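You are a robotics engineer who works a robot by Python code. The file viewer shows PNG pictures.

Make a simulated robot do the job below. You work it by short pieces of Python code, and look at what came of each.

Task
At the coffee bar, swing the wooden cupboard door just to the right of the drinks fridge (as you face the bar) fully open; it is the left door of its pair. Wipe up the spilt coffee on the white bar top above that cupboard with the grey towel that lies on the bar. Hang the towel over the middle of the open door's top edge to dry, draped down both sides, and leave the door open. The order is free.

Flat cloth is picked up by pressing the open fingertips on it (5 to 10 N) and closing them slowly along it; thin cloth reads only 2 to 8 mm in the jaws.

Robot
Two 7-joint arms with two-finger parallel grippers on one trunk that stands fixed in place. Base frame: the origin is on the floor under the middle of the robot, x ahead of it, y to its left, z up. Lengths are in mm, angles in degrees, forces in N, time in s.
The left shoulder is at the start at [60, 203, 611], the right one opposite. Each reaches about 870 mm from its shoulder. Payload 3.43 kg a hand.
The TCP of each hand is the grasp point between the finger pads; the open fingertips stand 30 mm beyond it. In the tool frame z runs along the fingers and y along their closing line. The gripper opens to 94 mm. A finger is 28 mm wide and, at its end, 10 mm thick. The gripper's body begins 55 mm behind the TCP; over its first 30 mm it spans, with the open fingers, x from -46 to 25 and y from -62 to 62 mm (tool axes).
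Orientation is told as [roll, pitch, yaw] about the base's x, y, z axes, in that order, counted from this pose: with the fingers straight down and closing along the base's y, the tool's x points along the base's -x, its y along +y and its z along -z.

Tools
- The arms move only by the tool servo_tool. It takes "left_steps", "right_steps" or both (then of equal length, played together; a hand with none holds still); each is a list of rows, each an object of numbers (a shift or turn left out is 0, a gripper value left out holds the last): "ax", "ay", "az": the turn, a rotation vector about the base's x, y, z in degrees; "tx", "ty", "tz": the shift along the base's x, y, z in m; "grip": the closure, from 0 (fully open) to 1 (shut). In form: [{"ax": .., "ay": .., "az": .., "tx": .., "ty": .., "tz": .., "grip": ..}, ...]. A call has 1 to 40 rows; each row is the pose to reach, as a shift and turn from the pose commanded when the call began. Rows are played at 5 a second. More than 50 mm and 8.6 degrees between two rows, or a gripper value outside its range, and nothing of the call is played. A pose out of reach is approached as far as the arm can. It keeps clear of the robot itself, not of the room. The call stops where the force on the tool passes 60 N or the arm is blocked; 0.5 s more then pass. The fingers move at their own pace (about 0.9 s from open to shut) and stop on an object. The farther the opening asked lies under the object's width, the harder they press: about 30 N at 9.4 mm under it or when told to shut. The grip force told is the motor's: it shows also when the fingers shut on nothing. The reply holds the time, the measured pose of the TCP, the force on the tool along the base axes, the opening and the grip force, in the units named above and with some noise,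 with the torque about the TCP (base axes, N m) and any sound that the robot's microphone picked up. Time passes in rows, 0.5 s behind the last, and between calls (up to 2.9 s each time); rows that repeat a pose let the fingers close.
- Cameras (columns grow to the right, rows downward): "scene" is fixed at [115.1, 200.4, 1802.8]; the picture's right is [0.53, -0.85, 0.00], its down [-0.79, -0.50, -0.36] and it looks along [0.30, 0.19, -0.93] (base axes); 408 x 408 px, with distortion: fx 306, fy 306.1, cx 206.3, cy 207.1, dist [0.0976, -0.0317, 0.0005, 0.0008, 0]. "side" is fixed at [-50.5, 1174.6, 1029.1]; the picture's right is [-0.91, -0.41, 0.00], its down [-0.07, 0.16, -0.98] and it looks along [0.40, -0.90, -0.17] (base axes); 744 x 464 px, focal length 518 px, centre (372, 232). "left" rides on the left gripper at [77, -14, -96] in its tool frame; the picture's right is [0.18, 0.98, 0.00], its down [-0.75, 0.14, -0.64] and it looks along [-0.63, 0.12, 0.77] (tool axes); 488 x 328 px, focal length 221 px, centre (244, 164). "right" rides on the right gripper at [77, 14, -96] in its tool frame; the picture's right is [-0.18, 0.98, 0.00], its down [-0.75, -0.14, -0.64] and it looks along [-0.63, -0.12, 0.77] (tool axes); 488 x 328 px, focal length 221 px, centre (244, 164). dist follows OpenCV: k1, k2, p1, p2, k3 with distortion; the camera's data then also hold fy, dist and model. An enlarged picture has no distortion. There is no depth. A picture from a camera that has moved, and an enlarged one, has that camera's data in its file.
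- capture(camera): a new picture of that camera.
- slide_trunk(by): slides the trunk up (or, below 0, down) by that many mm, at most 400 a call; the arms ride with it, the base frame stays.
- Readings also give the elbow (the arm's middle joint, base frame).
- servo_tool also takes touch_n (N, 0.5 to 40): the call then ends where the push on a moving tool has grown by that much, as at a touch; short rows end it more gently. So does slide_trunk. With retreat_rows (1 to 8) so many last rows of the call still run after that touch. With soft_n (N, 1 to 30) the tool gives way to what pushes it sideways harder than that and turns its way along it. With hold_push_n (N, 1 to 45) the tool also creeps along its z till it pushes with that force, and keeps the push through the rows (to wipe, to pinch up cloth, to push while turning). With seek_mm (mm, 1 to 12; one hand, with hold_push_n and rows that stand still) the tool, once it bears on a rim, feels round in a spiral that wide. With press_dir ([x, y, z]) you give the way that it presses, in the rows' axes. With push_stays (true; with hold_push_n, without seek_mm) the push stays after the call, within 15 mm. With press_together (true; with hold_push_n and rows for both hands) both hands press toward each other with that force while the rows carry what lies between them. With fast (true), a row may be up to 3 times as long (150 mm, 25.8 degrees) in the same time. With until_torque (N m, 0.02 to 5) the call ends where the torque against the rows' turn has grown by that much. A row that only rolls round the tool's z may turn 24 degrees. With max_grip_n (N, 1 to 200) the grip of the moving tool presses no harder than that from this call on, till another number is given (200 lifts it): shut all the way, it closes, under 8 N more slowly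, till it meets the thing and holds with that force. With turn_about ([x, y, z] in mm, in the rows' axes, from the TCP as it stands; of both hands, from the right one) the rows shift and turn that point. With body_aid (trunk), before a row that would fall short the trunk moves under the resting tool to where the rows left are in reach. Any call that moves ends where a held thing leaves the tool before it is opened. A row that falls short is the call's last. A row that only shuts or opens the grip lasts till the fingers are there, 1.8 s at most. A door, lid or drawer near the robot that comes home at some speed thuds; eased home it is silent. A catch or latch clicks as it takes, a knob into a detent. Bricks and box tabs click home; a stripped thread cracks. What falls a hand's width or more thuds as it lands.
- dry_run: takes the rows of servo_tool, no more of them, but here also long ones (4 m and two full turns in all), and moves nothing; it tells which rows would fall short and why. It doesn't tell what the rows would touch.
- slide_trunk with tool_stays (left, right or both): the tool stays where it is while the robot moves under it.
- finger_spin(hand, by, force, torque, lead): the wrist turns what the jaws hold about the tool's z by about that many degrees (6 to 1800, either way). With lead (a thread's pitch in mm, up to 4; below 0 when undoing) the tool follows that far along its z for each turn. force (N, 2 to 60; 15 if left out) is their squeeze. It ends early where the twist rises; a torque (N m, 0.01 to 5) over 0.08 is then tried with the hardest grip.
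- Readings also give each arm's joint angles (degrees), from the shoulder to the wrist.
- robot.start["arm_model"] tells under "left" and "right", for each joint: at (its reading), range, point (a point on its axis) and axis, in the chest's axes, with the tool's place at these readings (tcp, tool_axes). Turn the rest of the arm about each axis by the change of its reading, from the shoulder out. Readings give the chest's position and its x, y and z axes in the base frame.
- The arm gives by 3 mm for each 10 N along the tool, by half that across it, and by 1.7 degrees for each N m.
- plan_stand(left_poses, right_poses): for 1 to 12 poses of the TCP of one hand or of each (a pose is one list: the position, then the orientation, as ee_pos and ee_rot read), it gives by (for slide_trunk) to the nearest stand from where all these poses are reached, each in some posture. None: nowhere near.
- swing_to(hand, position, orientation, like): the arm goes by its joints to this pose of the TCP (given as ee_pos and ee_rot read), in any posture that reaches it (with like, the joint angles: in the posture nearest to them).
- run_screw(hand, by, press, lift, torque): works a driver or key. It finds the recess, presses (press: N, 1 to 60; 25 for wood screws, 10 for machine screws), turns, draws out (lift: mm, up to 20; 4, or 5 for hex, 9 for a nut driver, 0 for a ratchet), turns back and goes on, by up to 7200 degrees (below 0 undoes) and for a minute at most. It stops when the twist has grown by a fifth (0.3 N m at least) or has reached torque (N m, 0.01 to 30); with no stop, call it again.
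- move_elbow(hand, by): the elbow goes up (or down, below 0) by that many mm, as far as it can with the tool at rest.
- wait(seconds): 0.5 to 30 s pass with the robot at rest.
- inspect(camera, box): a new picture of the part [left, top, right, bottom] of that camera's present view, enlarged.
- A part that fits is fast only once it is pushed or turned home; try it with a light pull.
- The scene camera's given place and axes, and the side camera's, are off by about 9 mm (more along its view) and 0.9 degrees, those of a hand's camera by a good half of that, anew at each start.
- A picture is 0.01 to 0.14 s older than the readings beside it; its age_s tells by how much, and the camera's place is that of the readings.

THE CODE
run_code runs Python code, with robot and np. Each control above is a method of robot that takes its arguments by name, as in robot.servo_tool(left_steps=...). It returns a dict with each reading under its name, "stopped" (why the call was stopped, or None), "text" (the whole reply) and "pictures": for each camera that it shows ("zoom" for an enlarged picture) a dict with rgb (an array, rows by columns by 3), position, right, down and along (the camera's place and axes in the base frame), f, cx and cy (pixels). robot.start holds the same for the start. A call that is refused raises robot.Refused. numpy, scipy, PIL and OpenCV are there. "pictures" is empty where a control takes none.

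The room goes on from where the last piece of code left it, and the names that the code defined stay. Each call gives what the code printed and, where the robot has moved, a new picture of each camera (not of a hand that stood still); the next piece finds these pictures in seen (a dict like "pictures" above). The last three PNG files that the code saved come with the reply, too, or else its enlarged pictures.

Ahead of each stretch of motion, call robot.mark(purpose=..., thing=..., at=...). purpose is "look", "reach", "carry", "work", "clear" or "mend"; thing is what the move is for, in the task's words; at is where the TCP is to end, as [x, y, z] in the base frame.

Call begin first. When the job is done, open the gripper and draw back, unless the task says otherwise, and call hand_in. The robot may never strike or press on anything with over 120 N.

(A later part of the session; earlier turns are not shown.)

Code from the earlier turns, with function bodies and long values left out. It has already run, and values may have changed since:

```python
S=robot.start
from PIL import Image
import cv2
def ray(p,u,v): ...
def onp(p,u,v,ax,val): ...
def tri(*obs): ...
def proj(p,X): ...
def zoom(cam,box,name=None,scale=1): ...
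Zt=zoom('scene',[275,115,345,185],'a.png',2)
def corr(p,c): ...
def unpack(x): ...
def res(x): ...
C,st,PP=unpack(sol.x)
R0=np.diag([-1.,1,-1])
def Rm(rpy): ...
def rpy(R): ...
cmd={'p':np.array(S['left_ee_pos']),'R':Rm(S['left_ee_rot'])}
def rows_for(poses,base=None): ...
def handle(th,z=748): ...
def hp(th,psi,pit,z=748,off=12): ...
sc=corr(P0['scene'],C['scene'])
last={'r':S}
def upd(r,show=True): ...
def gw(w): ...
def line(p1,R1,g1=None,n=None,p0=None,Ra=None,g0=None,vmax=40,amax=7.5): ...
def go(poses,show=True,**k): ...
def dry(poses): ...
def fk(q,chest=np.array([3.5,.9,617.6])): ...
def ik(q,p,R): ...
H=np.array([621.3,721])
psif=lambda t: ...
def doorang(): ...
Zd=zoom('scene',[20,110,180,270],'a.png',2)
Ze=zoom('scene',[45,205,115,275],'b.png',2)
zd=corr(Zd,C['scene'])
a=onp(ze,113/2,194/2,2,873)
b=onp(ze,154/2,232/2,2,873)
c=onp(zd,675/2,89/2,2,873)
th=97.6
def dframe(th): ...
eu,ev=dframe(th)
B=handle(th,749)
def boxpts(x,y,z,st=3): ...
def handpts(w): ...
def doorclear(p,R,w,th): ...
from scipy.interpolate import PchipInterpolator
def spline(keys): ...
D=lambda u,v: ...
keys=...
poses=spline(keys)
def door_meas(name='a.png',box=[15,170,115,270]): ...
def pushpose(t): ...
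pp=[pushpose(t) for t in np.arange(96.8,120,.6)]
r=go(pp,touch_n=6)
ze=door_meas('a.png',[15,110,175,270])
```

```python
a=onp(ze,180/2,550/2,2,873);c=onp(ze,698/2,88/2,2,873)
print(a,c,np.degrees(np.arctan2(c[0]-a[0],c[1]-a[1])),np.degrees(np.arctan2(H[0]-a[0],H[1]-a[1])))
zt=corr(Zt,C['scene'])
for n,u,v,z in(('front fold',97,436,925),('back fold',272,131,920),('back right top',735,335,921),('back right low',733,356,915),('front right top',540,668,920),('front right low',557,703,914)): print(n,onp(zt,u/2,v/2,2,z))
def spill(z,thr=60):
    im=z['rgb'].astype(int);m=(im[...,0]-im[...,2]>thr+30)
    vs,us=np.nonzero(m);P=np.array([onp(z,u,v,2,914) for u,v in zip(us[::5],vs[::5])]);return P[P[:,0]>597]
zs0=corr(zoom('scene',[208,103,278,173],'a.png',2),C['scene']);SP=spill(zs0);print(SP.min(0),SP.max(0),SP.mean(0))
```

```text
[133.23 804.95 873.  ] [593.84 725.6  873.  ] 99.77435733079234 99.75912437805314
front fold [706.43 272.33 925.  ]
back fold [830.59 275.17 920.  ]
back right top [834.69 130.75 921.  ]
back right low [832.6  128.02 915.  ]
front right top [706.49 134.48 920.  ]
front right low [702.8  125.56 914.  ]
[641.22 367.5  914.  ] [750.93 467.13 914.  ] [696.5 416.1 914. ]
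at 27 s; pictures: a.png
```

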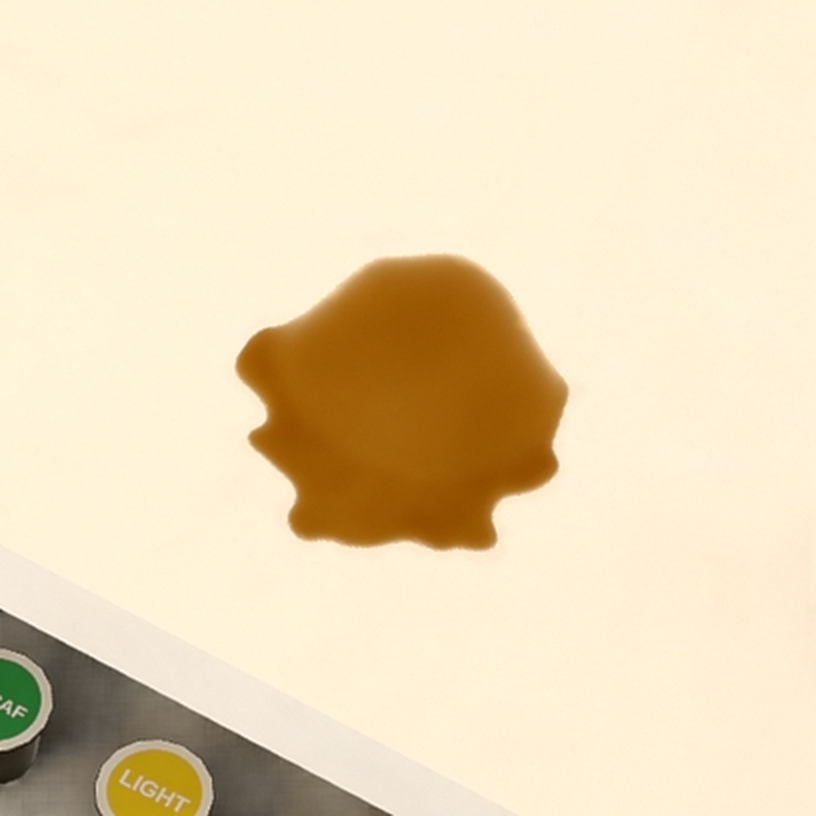

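```python
def tip_pose(x,y,z,al,psi=0):
    R=Rm([0,-90+al,psi]);return np.array([x,y,z],float)-30*R[:,2]-14*R[:,0],R
sh=np.array([59.6,203.6,695.4])
def wd(p,R): return round(float(np.linalg.norm(p-205*R[:,2]-sh)))
print('stretched at',np.linalg.norm(fk([-69.2,-46.8,-122.5,20.3,-153.3,-97.8,97.5])[2][5]-sh+[0,0,84]))
for x,y,psi in((755,190,0),(745,190,0),(700,480,15),(735,450,15),(660,480,15)):
    print(x,y,[(al,wd(*tip_pose(x,y,917,al,psi)),wd(*tip_pose(x,y,945,al,psi))) for al in(38,40,42,45)])
L=[list(map(float,np.r_[tip_pose(x,y,z,41,psi)[0],0,-49,psi])) for x,y,z,psi in((752,190,935,0),(752,190,915,0),(700,480,915,15),(725,450,915,15))]
print(robot.plan_stand(left_poses=L)['text'])
keys=[(0,cmd['p'],rpy(cmd['R']),0),(5,[165,680,765],[0,-68,42],0),(14,[330,420,850],[0,-56,18],30),(22,[510,240,905],[0,-49,0],64)]
poses=spline(keys);dry(poses)
q=last['r']['left_joint angles']
for P in poses:
    q=ik(q,P[0],P[1]);print(P[0].round(),q.round(),doorclear(P[0],P[1],0,100)[0])
```

```text
stretched at 662.7480280959793
755 190 [(38, 642, 659), (40, 650, 667), (42, 658, 675), (45, 670, 687)]
745 190 [(38, 634, 651), (40, 642, 659), (42, 650, 667), (45, 662, 679)]
700 480 [(38, 645, 662), (40, 653, 670), (42, 661, 678), (45, 673, 690)]
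735 450 [(38, 661, 678), (40, 669, 686), (42, 677, 694), (45, 690, 706)]
660 480 [(38, 617, 634), (40, 625, 642), (42, 633, 650), (45, 645, 662)]
by: None
every row is in reach
[154. 748. 750.] [  33.  -13.  -54.  105. -100.  -37.   71.] 4.3
[155. 736. 753.] [  34.  -16.  -51.  107. -103.  -35.   73.] 15.8
[158. 719. 756.] [  36.  -19.  -47.  109. -107.  -32.   75.] 32.1
[161. 699. 760.] [  38.  -22.  -43.  112. -111.  -31.   78.] 50.7
[165. 680. 765.] [  41.  -25.  -38.  114. -115.  -30.   81.] 69.4
[172. 659. 771.] [  45.  -28.  -34.  116. -118.  -30.   85.] 89.3
[184. 633. 778.] [  49.  -30.  -28.  118. -123.  -31.   90.] 112.9
[200. 605. 788.] [  53.  -33.  -21.  120. -127.  -32.   96.] 139.1
[219. 573. 798.] [  57.  -36.  -14.  121. -131.  -35.  102.] 167.2
[240. 541. 809.] [  60.  -38.   -8.  122. -134.  -37.  108.] 196.4
[263. 509. 820.] [  63.  -40.   -2.  122. -136.  -40.  113.] 225.6
[286. 477. 831.] [  64.  -42.    4.  121. -137.  -43.  118.] 254.1
[309. 447. 841.] [  66.  -43.   10.  119. -138.  -45.  122.] 278.7
[330. 420. 850.] [  67.  -44.   15.  118. -139.  -47.  126.] 299.3
[353. 393. 858.] [  68.  -44.   20.  116. -139.  -49.  130.] 320.0
[381. 363. 868.] [  70.  -44.   27.  112. -140.  -50.  134.] 342.3
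[411. 333. 877.] [  72.  -43.   34.  108. -140.  -52.  138.] 365.1
[440. 305. 885.] [  75.  -41.   40.  104. -140.  -53.  141.] 387.0
[467. 279. 893.] [  78.  -40.   47.   99. -141.  -55.  144.] 406.6
[489. 259. 899.] [  82.  -39.   53.   94. -141.  -56.  147.] 422.4
[504. 245. 904.] [  85.  -38.   57.   91. -141.  -57.  148.] 432.7
[510. 240. 905.] [  86.  -38.   59.   89. -142.  -57.  149.] 436.4
at 27 s; pictures: scene, side
```

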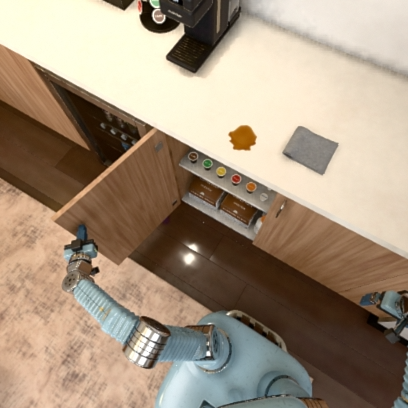

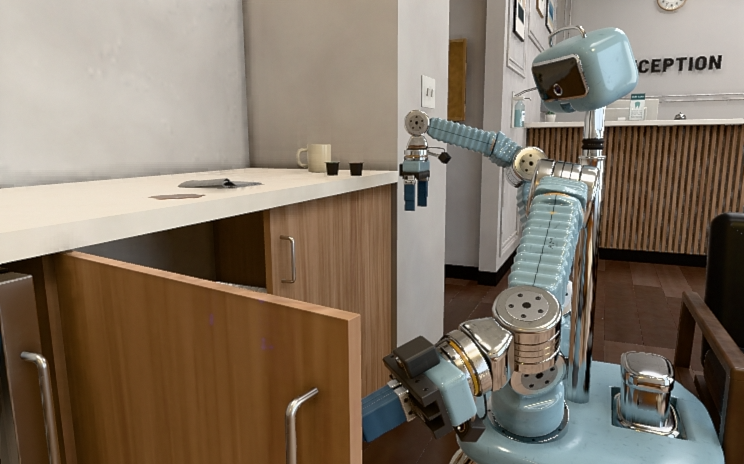

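```python
qa=ik(last['r']['left_joint angles'],np.array([170,670,765.]),Rm([0,-68,47]))
q=np.array(S['left_joint angles'])
for P in line([520,205,901],Rm([0,-50,0]),p0=S['left_ee_pos'],Ra=R0): q=ik(q,P[0],P[1])
qb=q;print(qa,qb)
for s in np.linspace(0,1,11):
    p,R,J=fk(qa+(qb-qa)*s);p=p+[0,0,84];print(p.round(),rpy(R).round(),J[3].round(),doorclear(p,R,0,100)[0])
```

```text
[  43.64  -27.73  -32.51  118.54 -111.85  -21.48   81.56] [-23.15  -2.62   2.02  89.85 -39.62  55.27  27.72]
[170. 670. 849.] [  0. -68.  47.] [-50. 240. 937.] 77.4
[227. 678. 872.] [  6. -71.  40.] [-45. 262. 935.] 59.9
[284. 674. 893.] [ 10. -73.  35.] [-37. 281. 934.] 59.0
[341. 656. 913.] [ 11. -74.  33.] [-25. 297. 933.] 70.5
[394. 625. 929.] [  9. -74.  32.] [-12. 310. 932.] 96.1
[443. 581. 943.] [  6. -72.  31.] [  3. 320. 931.] 134.2
[484. 525. 955.] [  4. -69.  29.] [ 19. 326. 932.] 184.8
[515. 457. 964.] [  2. -66.  25.] [ 35. 328. 933.] 248.4
[533. 379. 972.] [  1. -61.  19.] [ 51. 326. 934.] 323.9
[536. 293. 979.] [  0. -56.  10.] [ 65. 321. 936.] 407.4
[520. 205. 985.] [ -0. -50.  -0.] [ 78. 313. 938.] 484.0
at 27 s; pictures: none, as the robot has not moved
```

```python
robot.mark(purpose='clear',thing='cupboard door',at=[190.,640.,780.])
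r=go(line([190,640,780],Rm([0,-66,47]),gw(60),n=6),show=False);assert r['stopped'] is None
robot.mark(purpose='reach',thing='grey towel',at=[738.,185.,947.])
r=upd(robot.slide_trunk(by=float(r['trunk travel left (down, up)'][1])),False);print(r['stopped'],r['left_ee_pos'],r['left_joint angles'])
r=upd(robot.swing_to(hand='left',position=[560.,200.,990.],orientation=[0.,-50.,0.],like=[-24.,4.,2.,80.,-38.,57.,26.]))
Zq=zoom('side',[230,100,400,230],'a.png',2)
```

```text
None [189.3, 639.7, 866.0] [51.9, -30.7, -22.1, 120.9, -120.8, -20.9, 94.5]
t: 33.3
left_ee_pos: [561.0, 198.4, 987.2]
left_ee_rot: [0.0, -49.9, -0.1]
left_ft_force: [0.7, -0.1, -0.4]
left_wrist_torque: [0.02, 0.01, 0.01]
left_grip_width: 60.0
left_grip_force: 0.1
left_joint angles: [-15.1, 2.9, 9.1, 83.6, -39.3, 55.0, 26.2]
left_elbow: [111.0, 303.0, 1022.2]
trunk travel left (down, up): [-250.0, 0.0]
chest position: [4.5, -0.2, 699.9]
at 33 s; pictures: scene, right, left, side, a.png
```

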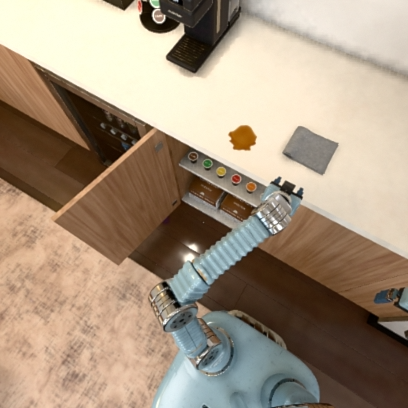

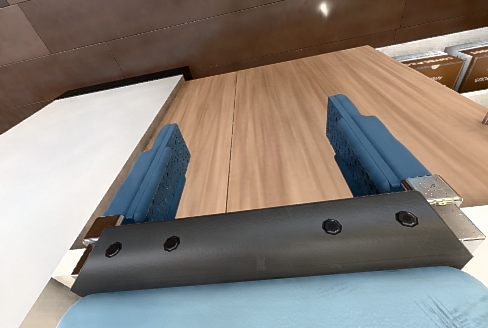

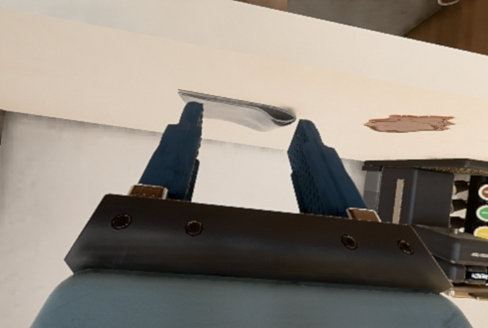

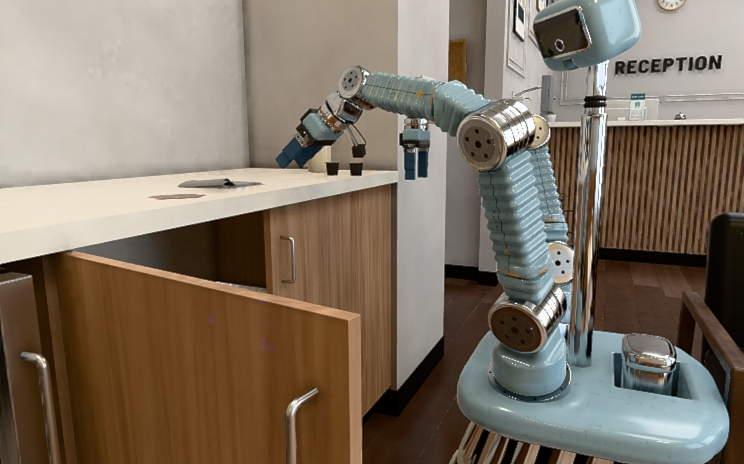

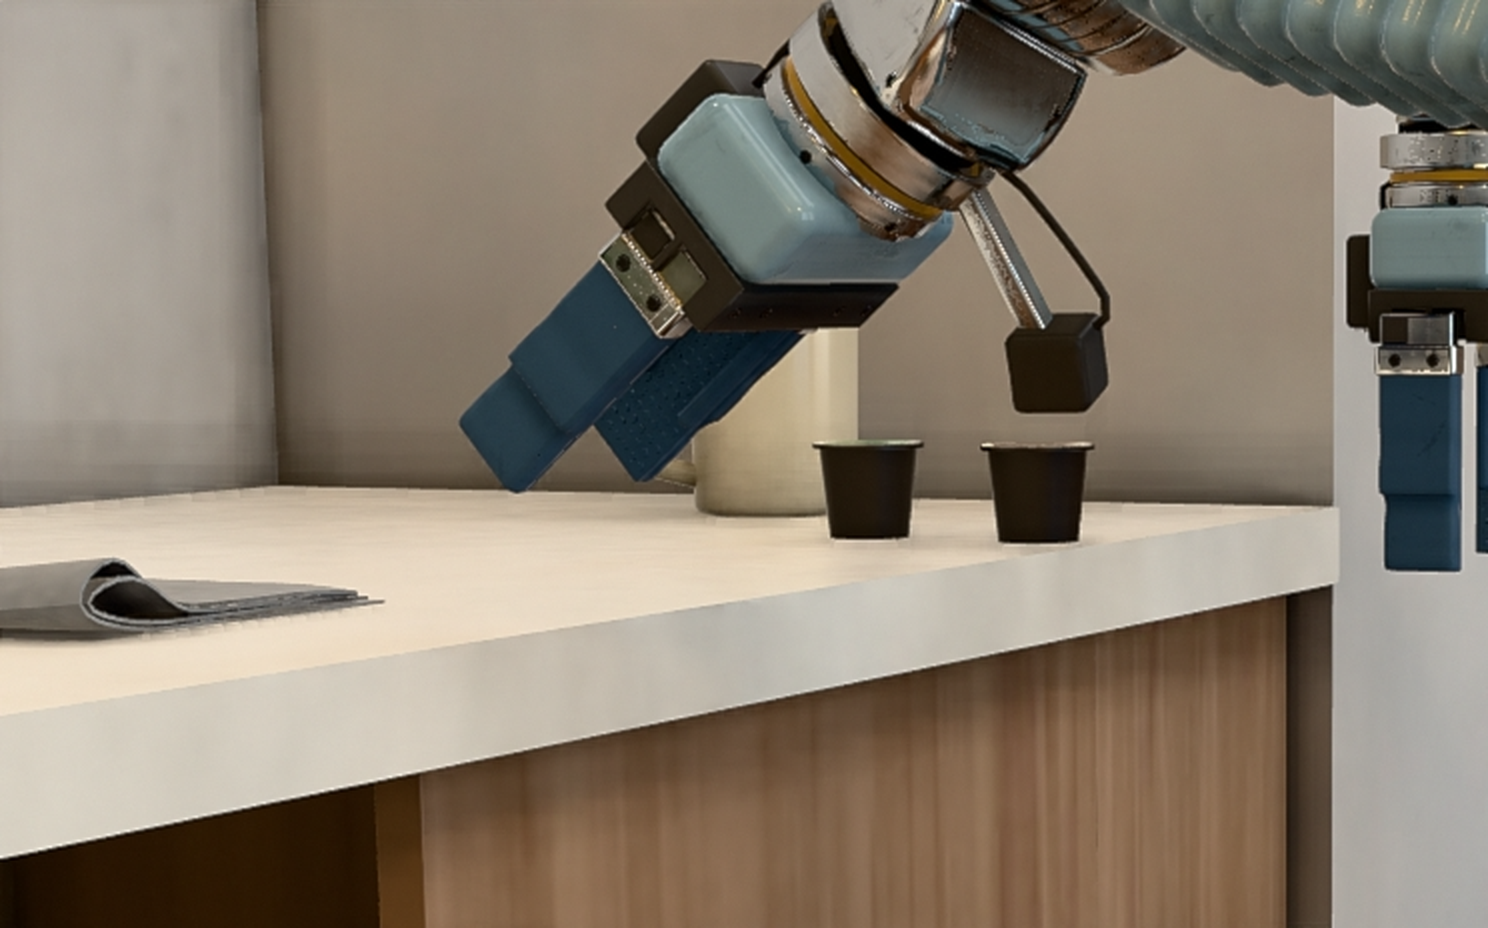

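```python
zq=corr(Zq,C['side'])
print('tip',onp(zq,517/2,492/2,1,233),'cam',onp(zq,1020/2,412/2,1,196),onp(zq,1085/2,412/2,1,196))
def lz(box,name,scale=2):
    z=robot.inspect(camera='left',box=box)['pictures']['zoom'];im=Image.fromarray(z['rgb']).rotate(180)
    im.resize((im.width*scale,im.height*scale),Image.LANCZOS).save(name);return corr(z,C['left'])
z=lz([165,62,310,160],'a.png')
for al in(38,40):
    dry([tip_pose(752,185,935,al),tip_pose(752,185,912,al),tip_pose(700,330,912,al,5),tip_pose(690,500,912,al,10),tip_pose(730,450,912,al,10),tip_pose(740,400,912,al,10),tip_pose(665,450,912,al,10)])
print('coffee machine',[onp(sc,u,v,2,914).round() for u,v in((167,58),(195,73),(240,15))])
```

```text
tip [575.29 233.   958.99] cam [426.77 196.   982.89] [406.03 196.   983.11]
every row is in reach
left hand would fall short: row 5 (row 5: the arm is stretched; short by 8.0 mm and 0.0 degrees; another posture of the arm reaches the last pose; with body_aid the robot looks for a place from which the rows are in reach)
coffee machine [array([857., 839., 914.]), array([852., 709., 914.]), array([1193.,  709.,  914.])]
at 33 s; pictures: scene, side, a.png
```

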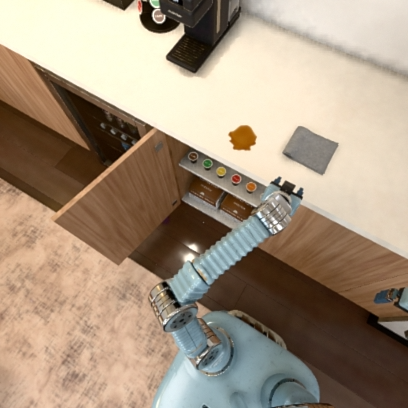

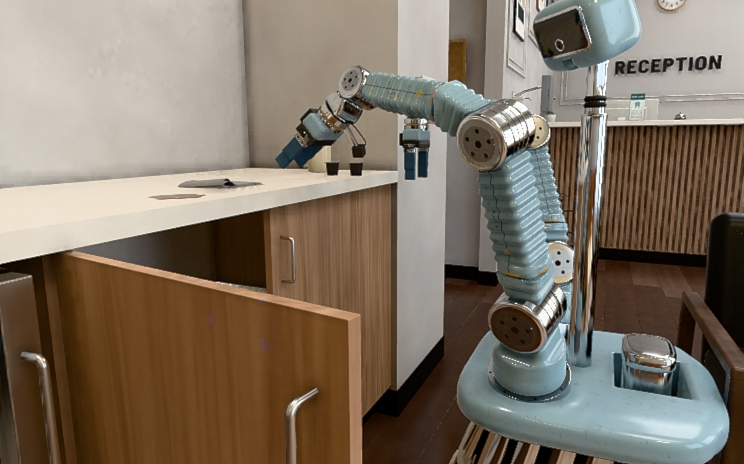

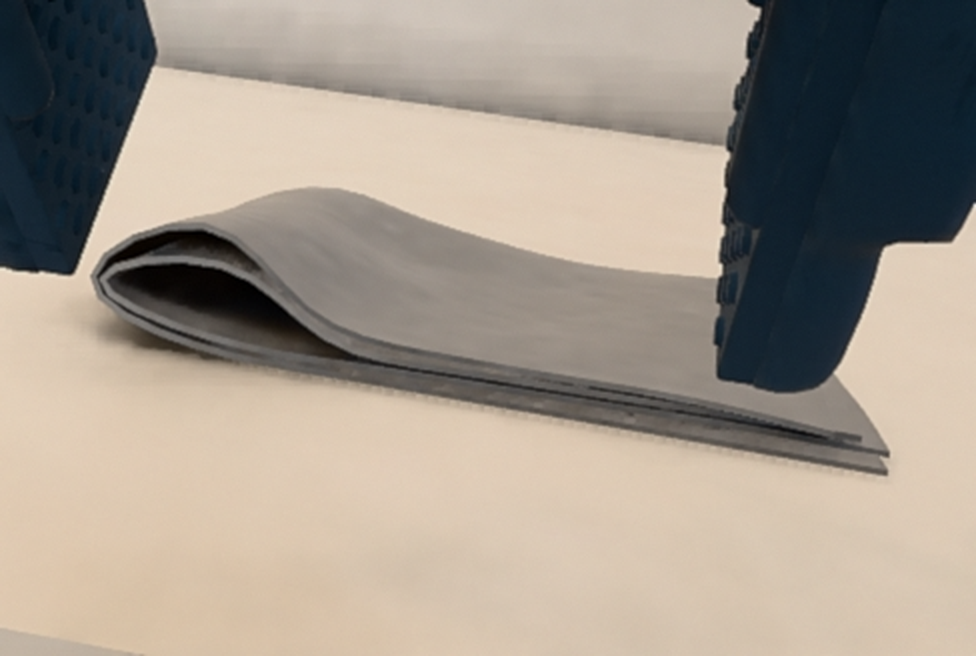

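```python
p,R=tip_pose(752,188,928,39)
keys=[(0,cmd['p'],rpy(cmd['R']),60),(6,[690,191,978],[0,-51,0],64),(10,p,[0,-51,0],64)]
r=go(spline(keys),show=False);assert r['stopped'] is None;print(r['left_ee_pos'],p)
r=upd(robot.servo_tool(left_steps=[dict(tz=-.003*i) for i in range(1,8)],touch_n=4))
z=lz([140,50,360,198],'a.png')
```

```text
[735.4, 189.7, 961.2] [737.5  188.   957.76]
t: 38.2
left_ee_pos: [734.1, 188.6, 949.3]
left_ee_rot: [-0.2, -51.3, 0.1]
left_ft_force: [0.4, 0.4, 1.5]
left_wrist_torque: [-0.05, -0.05, 0.06]
left_grip_width: 62.5
left_grip_force: 0.0
left_joint angles: [-12.1, 33.7, 7.9, 47.1, -37.1, 54.8, 16.2]
left_elbow: [274.6, 247.9, 964.4]
left joints allow a turn about the tool's z of: [190.0, -170.0]
trunk travel left (down, up): [-250.0, 0.0]
chest position: [4.7, -0.8, 699.9]
stopped in row 6 (left hand): the force on the tool changed by as much as was asked; the commanded pose now lies on the row's line, as far along as the tool got
at 38 s; pictures: scene, left, side, a.png
```

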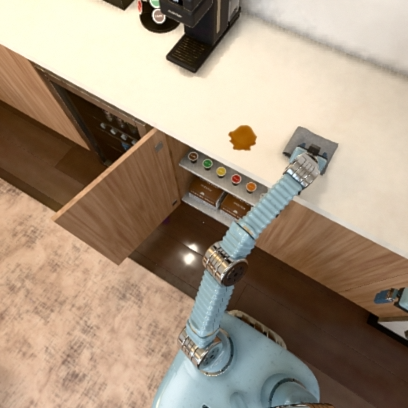

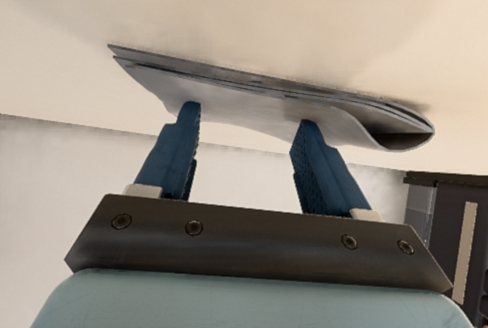

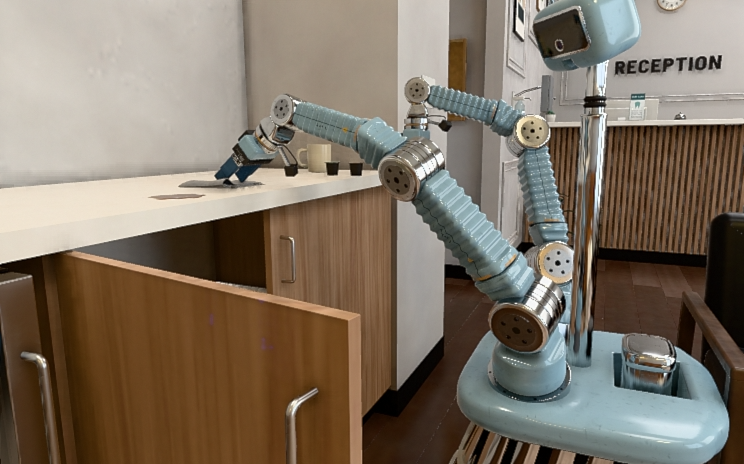

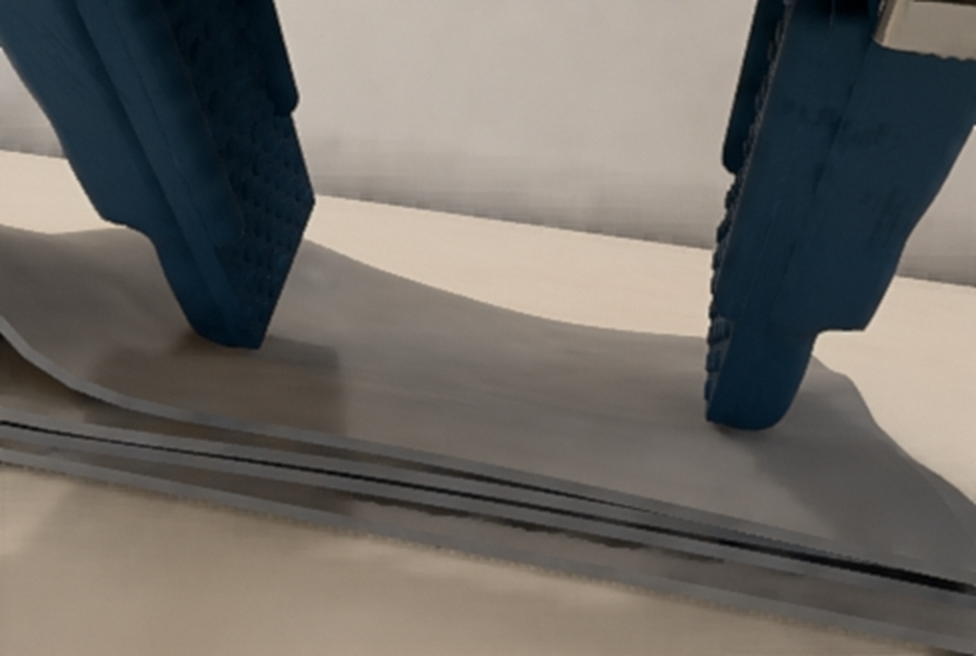

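```python
g0=gw(62.5)
rows=[dict(grip=g0)]*3+[dict(grip=float(g)) for g in np.linspace(g0,1,14)[1:]]
r=upd(robot.servo_tool(left_steps=rows,hold_push_n=7,press_dir=[0,0,-1]))
z=lz([100,25,420,200],'a.png')
Zq=zoom('side',[150,135,290,222],'b.png',2)
Zt2=zoom('scene',[275,115,345,185],'c.png',2)
```

```text
t: 48.2
left_ee_pos: [734.5, 188.5, 948.3]
left_ee_rot: [-0.4, -51.5, 0.4]
left_ft_force: [1.1, -0.5, 7.8]
left_mean force: [0.16, -0.81, 7.01]
left_wrist_torque: [-0.05, -0.14, -0.06]
left_grip_width: 2.3
left_grip_force: 29.8
left_joint angles: [-12.3, 33.3, 7.4, 48.2, -37.3, 53.9, 16.9]
left_elbow: [273.5, 247.0, 963.8]
left joints allow a turn about the tool's z of: [190.0, -170.0]
trunk travel left (down, up): [-250.0, 0.0]
chest position: [4.5, -1.0, 700.0]
at 48 s; pictures: scene, left, side, a.png, b.png, c.png
```

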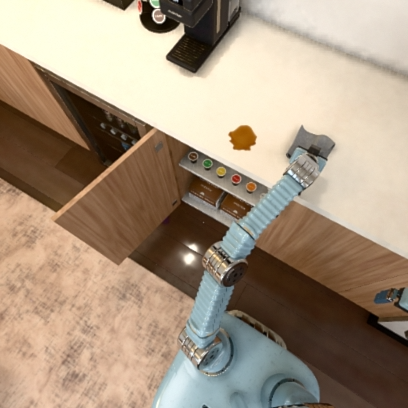

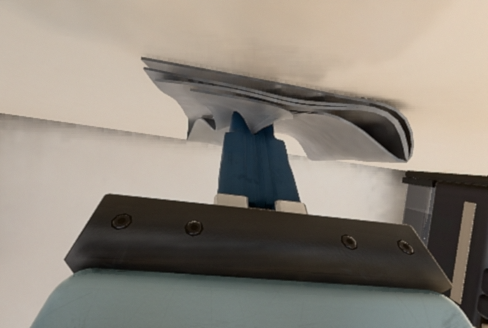

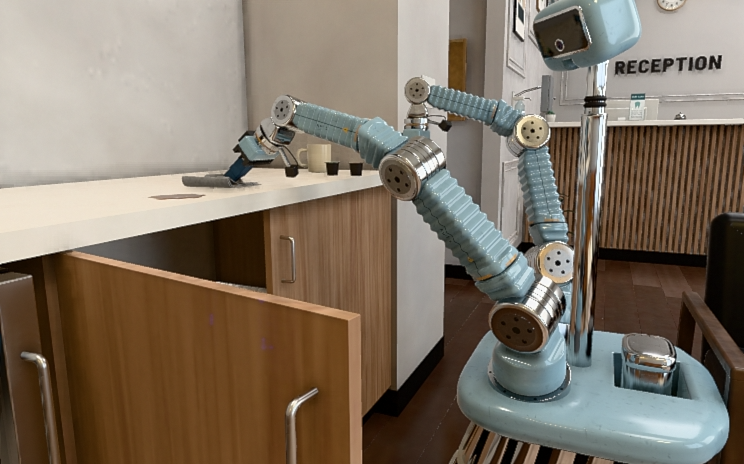

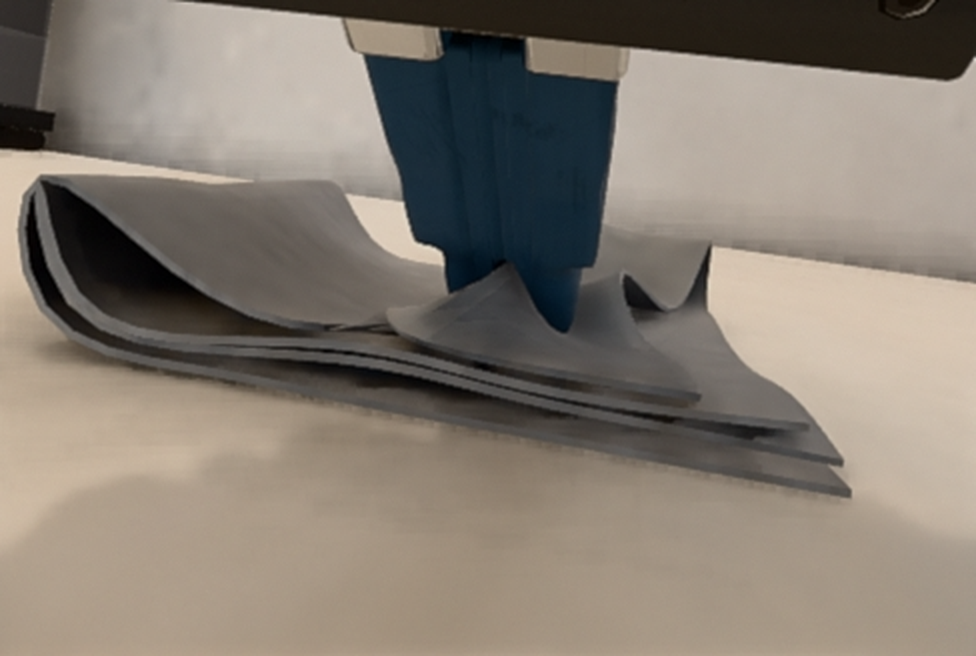

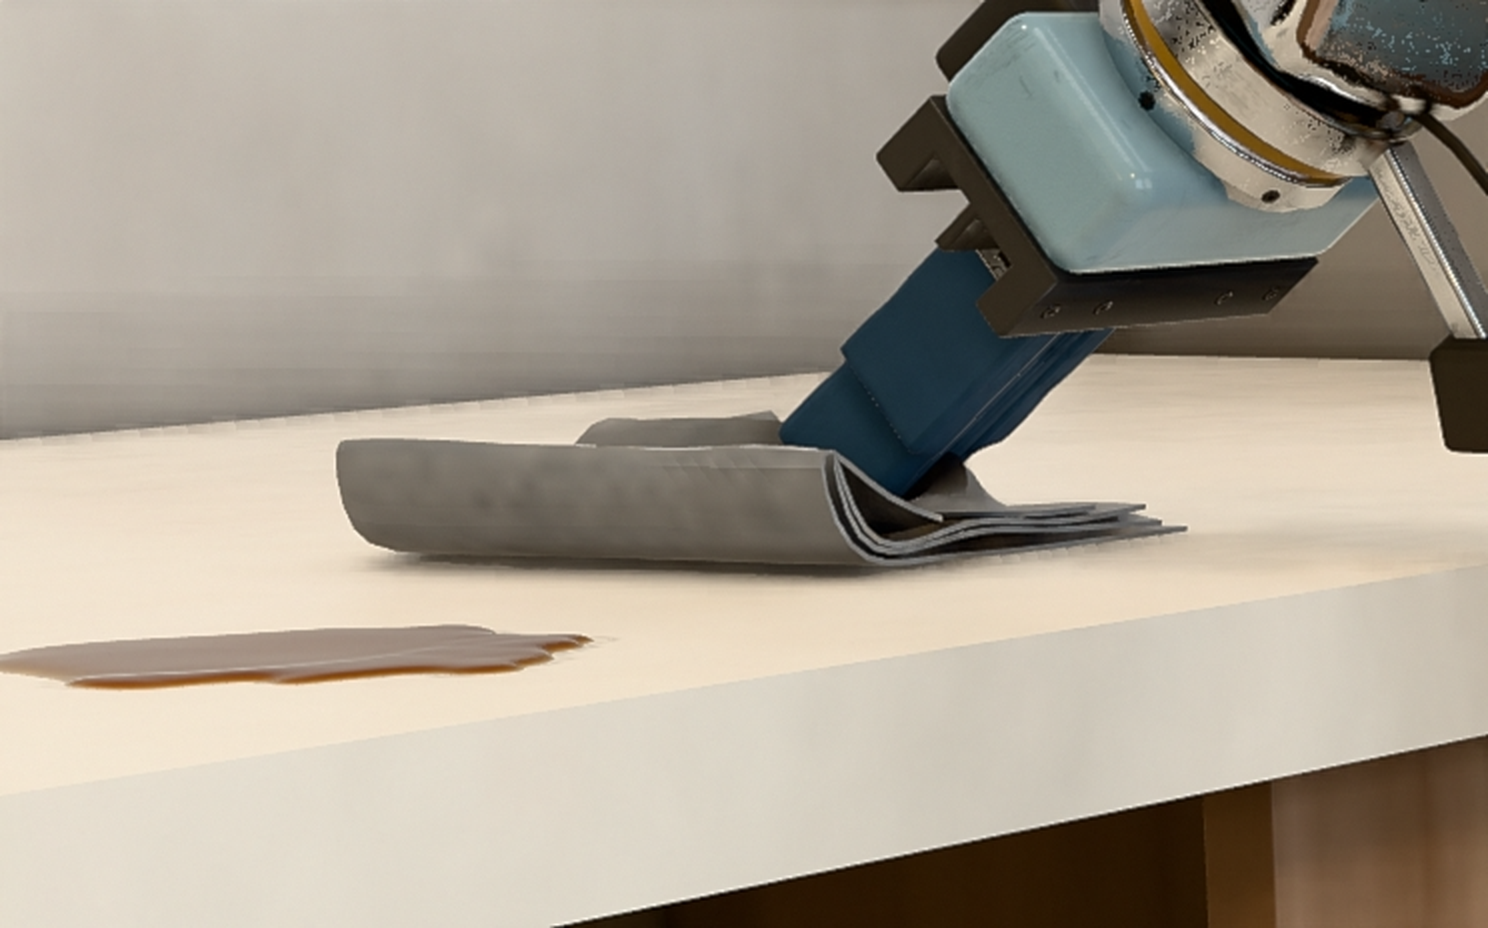

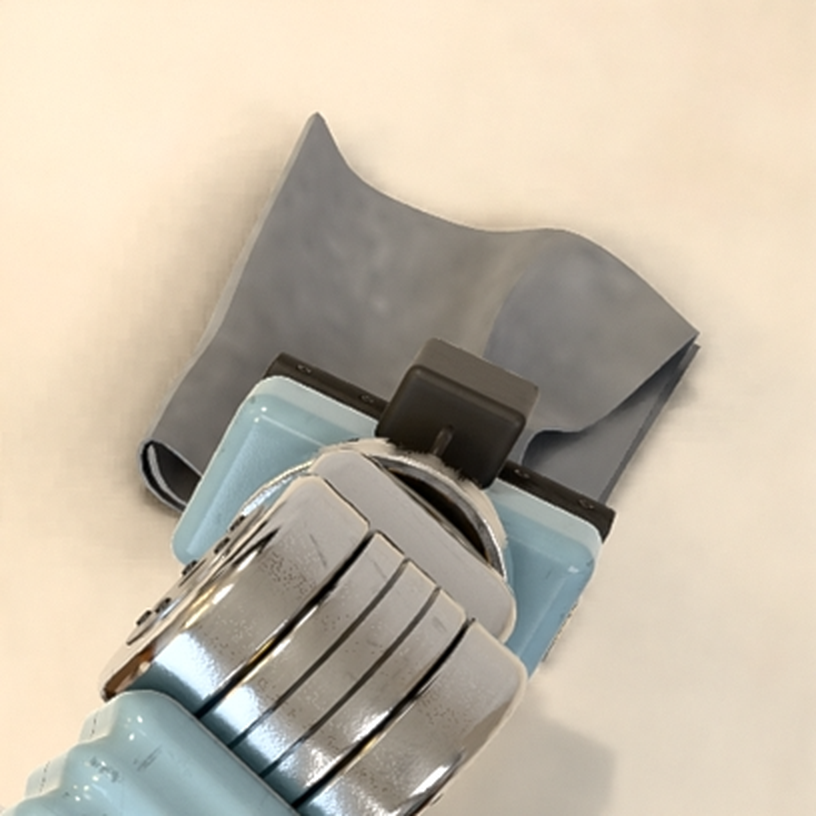

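```python
from scipy.interpolate import CubicSpline
def tipxy(): return (cmd['p']+30*cmd['R'][:,2]+14*cmd['R'][:,0])
def wipe_rows(way,step=12):
    W=np.vstack([tipxy()[:2],np.array(way,float)]);s=np.r_[0,np.cumsum(np.linalg.norm(np.diff(W,axis=0),axis=1))]
    f=PchipInterpolator(s,W);n=int(np.ceil(s[-1]/step))+2
    w=np.ones(n);w[0]=w[-1]=.35;w[1]=w[-2]=.7;t=np.cumsum(w)/w.sum()*s[-1]
    return [dict(tx=float(d[0])/1000,ty=float(d[1])/1000) for d in f(t)-W[0]]
robot.mark(purpose='work',thing='spilt coffee',at=[667.,480.,948.])
rows=wipe_rows([(705,250),(684,310),(682,360)],13)
r=upd(robot.servo_tool(left_steps=rows,hold_push_n=7,press_dir=[0,0,-1]));print(tipxy())
z=lz([100,25,420,200],'a.png')
Zq=zoom('side',[110,140,270,240],'b.png')
Zt2=zoom('scene',[205,95,305,195],'c.png',2)
```

```text
t: 52.2
left_ee_pos: [665.3, 358.5, 948.8]
left_ee_rot: [-0.2, -51.5, 0.1]
left_ft_force: [0.7, -1.9, 6.9]
left_wrist_torque: [-0.08, -0.06, -0.07]
left_grip_width: 2.3
left_grip_force: 30.5
left_joint angles: [9.2, 17.0, 10.2, 63.2, -19.6, 47.8, -4.6]
left_elbow: [191.5, 326.8, 987.8]
left joints allow a turn about the tool's z of: [180.0, -190.0]
trunk travel left (down, up): [-250.0, 0.0]
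chest position: [4.3, -0.9, 699.9]
[680.06 358.42 919.17]
at 52 s; pictures: scene, left, side, a.png, b.png, c.png
```

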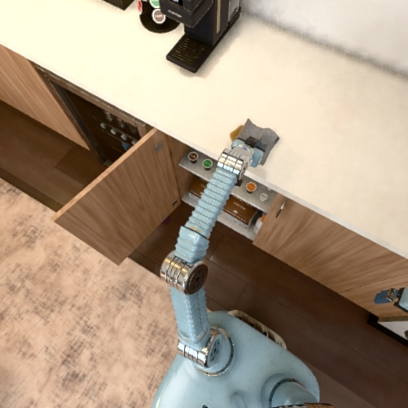

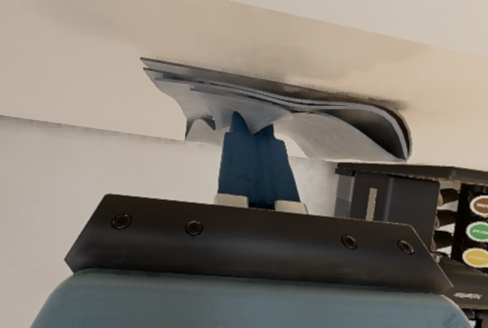

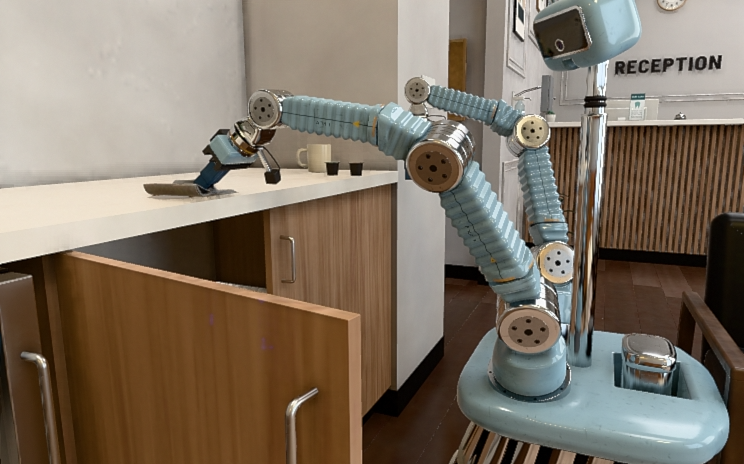

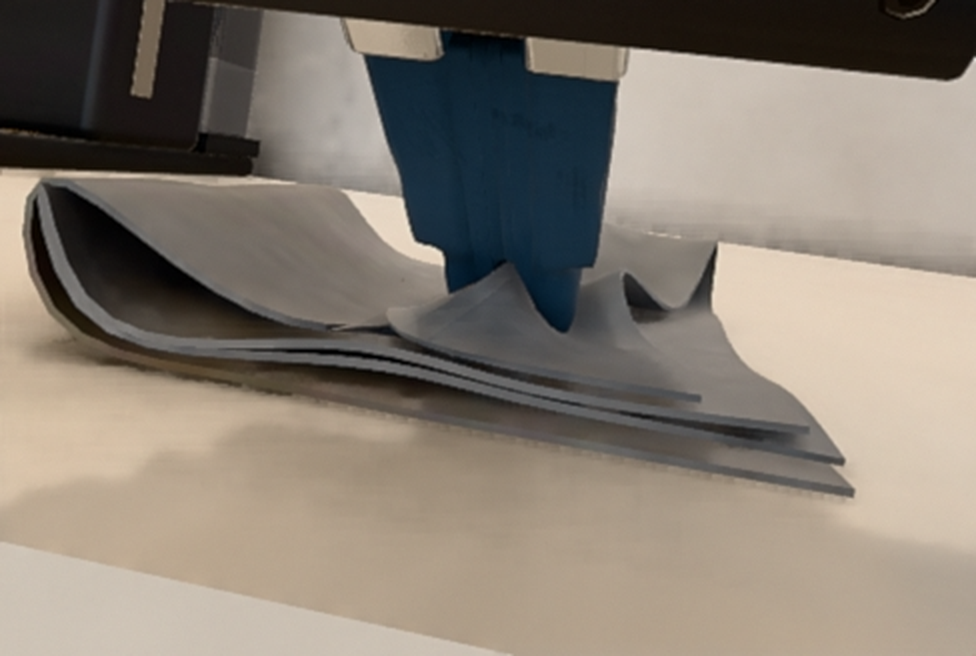

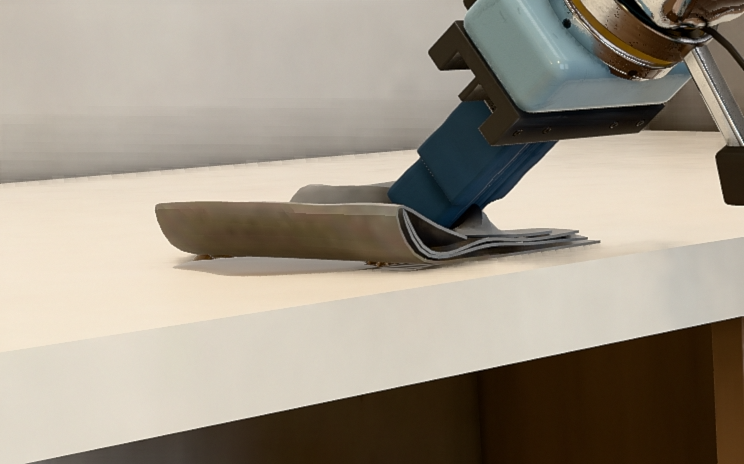

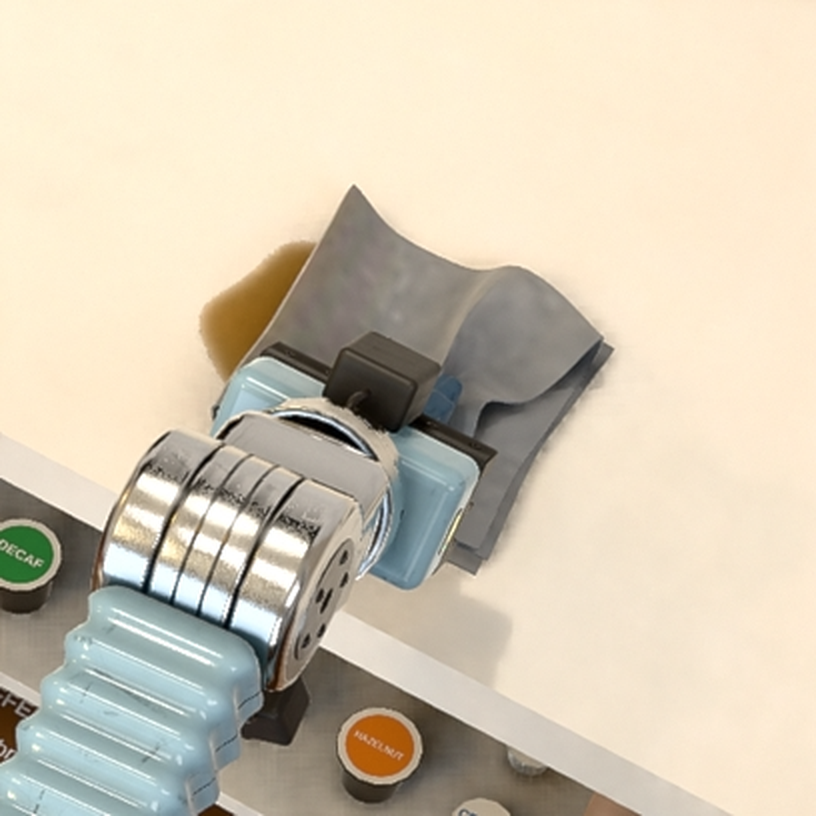

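```python
rows=wipe_rows([(676,410),(676,465),(688,485),(706,462),(718,410),(715,345),(700,300)],9)
print(len(rows));t=robot.dry_run(left_steps=rows)['text'];print(t)
assert 'every row' in t
robot.mark(purpose='work',thing='spilt coffee',at=[685.,300.,948.])
r=upd(robot.servo_tool(left_steps=rows,hold_push_n=7,press_dir=[0,0,-1]));print(tipxy())
z=lz([220,40,488,220],'a.png')
Zq=zoom('side',[110,140,270,240],'b.png')
Zt2=zoom('scene',[195,85,295,185],'c.png',2)
```

```text
39
every row is in reach
t: 60.4
left_ee_pos: [687.5, 303.5, 949.0]
left_ee_rot: [0.3, -51.6, -0.1]
left_ft_force: [1.7, 4.1, 7.1]
left_wrist_torque: [0.06, -0.18, 0.03]
left_grip_width: 2.3
left_grip_force: 30.5
left_joint angles: [-2.1, 20.0, 3.8, 62.3, -24.6, 47.3, 3.6]
left_elbow: [208.9, 303.7, 991.1]
left joints allow a turn about the tool's z of: [180.0, -180.0]
trunk travel left (down, up): [-250.0, 0.0]
chest position: [4.4, -0.6, 699.9]
[702.31 303.63 919.39]
at 60 s; pictures: scene, left, side, a.png, b.png, c.png
```

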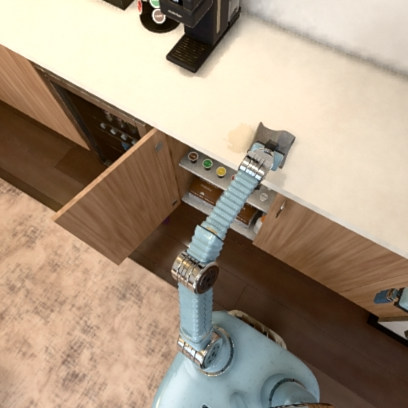

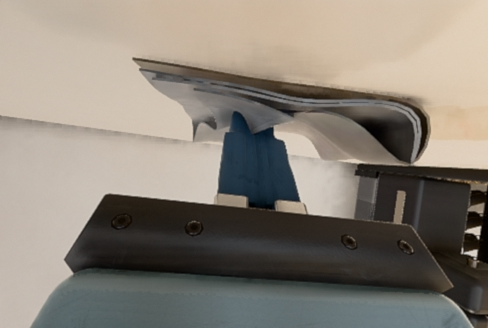

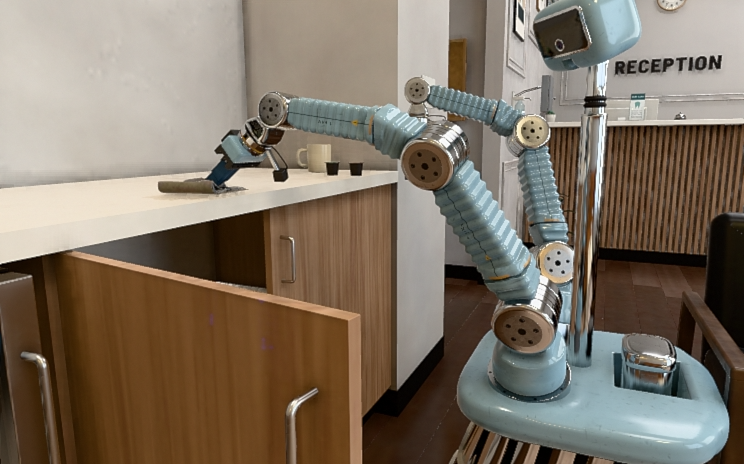

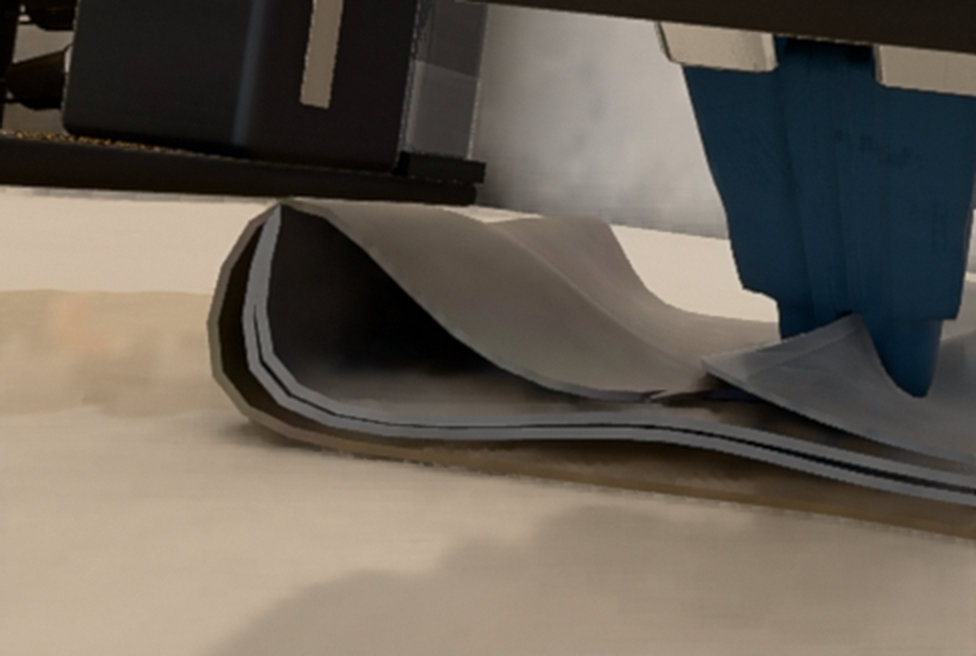

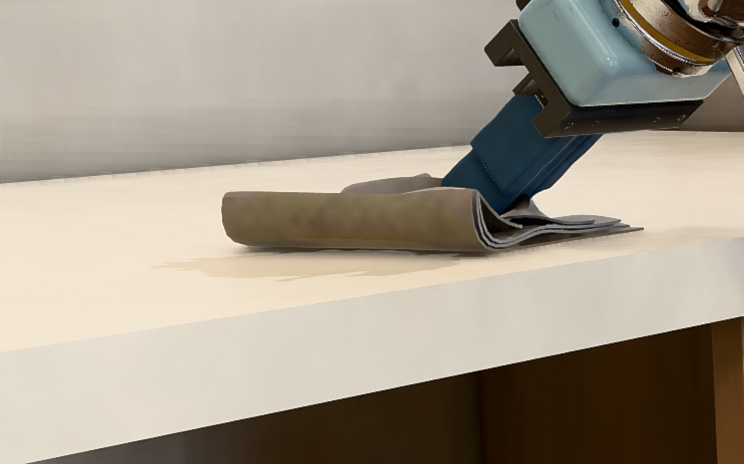

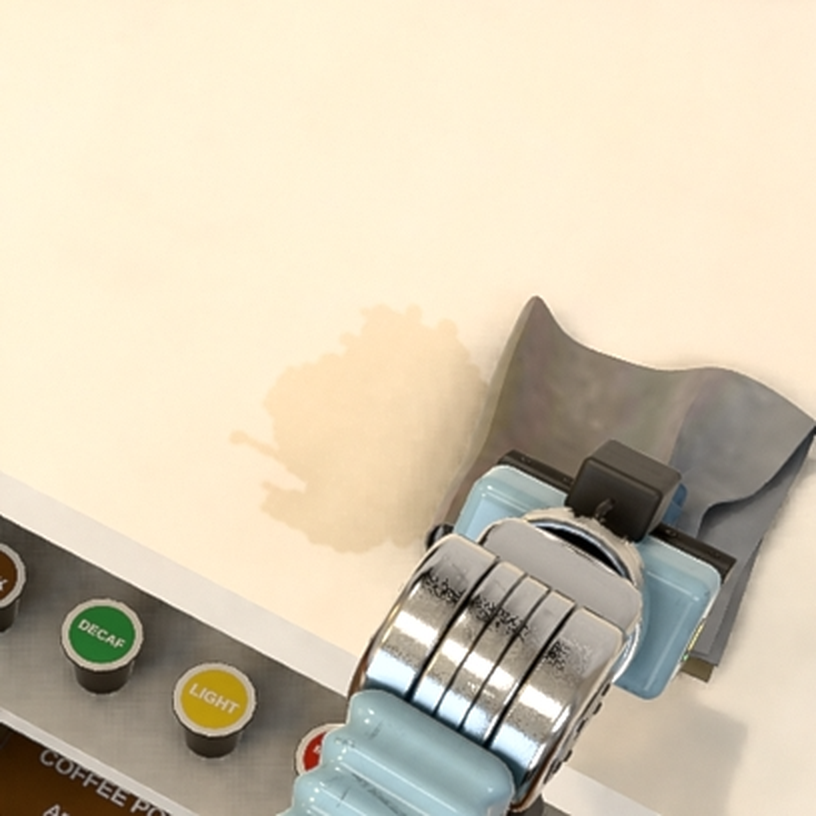

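```python
def film(Z,name):
    z=corr(Z,C['scene']);xs=np.arange(840,590,-1.);ys=np.arange(560,240,-1.)
    X,Y=np.meshgrid(xs,ys,indexing='ij');d=np.stack([X,Y,np.full_like(X,913.5)],-1)-z['position']
    w=d@z['along'];u=z['cx']+z['f']*(d@z['right'])/w;v=z['cy']+z['f']*(d@z['down'])/w
    im=cv2.remap(z['rgb'],u.astype('f4'),v.astype('f4'),cv2.INTER_LINEAR).astype(float)+1e-3
    ra=cv2.GaussianBlur(im[...,2]/im[...,0],(0,0),1.2)
    g=np.clip((ra-.70)/.17*255,0,255).astype('u1');g=cv2.cvtColor(cv2.resize(g,None,fx=3,fy=3),cv2.COLOR_GRAY2RGB)
    for x in range(600,841,50): cv2.putText(g,str(x),(2,int((840-x)*3)+4),0,.45,(255,0,0))
    for y in range(250,561,50): cv2.putText(g,str(y),(int((560-y)*3)-12,12),0,.45,(255,0,0))
    Image.fromarray(g).save(name)
    print('    ',list(range(500,339,-20)))
    for x in range(780,619,-20): print(x,(ra[840-x,[560-y for y in range(500,339,-20)]]*1000).round().astype(int))
film(Zt2,'a.png')
rows=wipe_rows([(672,350),(664,410),(666,465),(682,485),(704,462),(718,410),(715,345),(700,285)],12)
print(len(rows));t=robot.dry_run(left_steps=rows)['text'];assert 'every row' in t
r=upd(robot.servo_tool(left_steps=rows,hold_push_n=10,press_dir=[0,0,-1]));print(tipxy())
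Zt2=zoom('scene',[195,85,295,185],'c.png',2);film(Zt2,'b.png')
```

```text
[500, 480, 460, 440, 420, 400, 380, 360, 340]
780 [851 846 845 839 838 796 806 827 807]
760 [844 841 841 843 821 801 758 783 779]
740 [846 842 836 747 735 723 711 727 783]
720 [840 836 834 736 737 733 643 711 724]
700 [ 838  840  737  735  736  723  727 1053 1001]
680 [ 837  833  735  730  735  728  746 1196  910]
660 [834 825 745 723 732 719 733 907 896]
640 [832 821 817 722 727 722 792 804 867]
620 [832 823 817 806 805 803 803 982 939]
37
t: 68.2
left_ee_pos: [683.3, 285.8, 948.1]
left_ee_rot: [0.4, -51.7, 0.0]
left_ft_force: [3.1, 4.3, 9.6]
left_wrist_torque: [0.08, -0.16, 0.04]
left_grip_width: 2.3
left_grip_force: 30.1
left_joint angles: [-8.3, 19.4, -2.5, 64.4, -23.7, 46.0, 5.3]
left_elbow: [205.3, 291.0, 994.9]
left joints allow a turn about the tool's z of: [190.0, -200.0]
trunk travel left (down, up): [-250.0, 0.0]
chest position: [4.3, -0.6, 699.9]
[698.17 286.01 918.52]
     [500, 480, 460, 440, 420, 400, 380, 360, 340]
780 [851 845 849 842 846 832 799 833 818]
760 [846 840 845 847 835 839 795 759 778]
740 [846 846 841 792 791 775 789 736 778]
720 [846 841 837 783 786 775 759 711 722]
700 [ 843  841  783  778  779  770  757  713 1023]
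680 [ 838  837  782  775  774  764  757  725 1210]
660 [836 829 781 756 763 754 759 785 873]
640 [835 829 822 759 759 752 791 793 874]
620 [830 829 819 812 802 798 800 801 892]
at 68 s; pictures: scene, left, side, a.png, c.png, b.png
```

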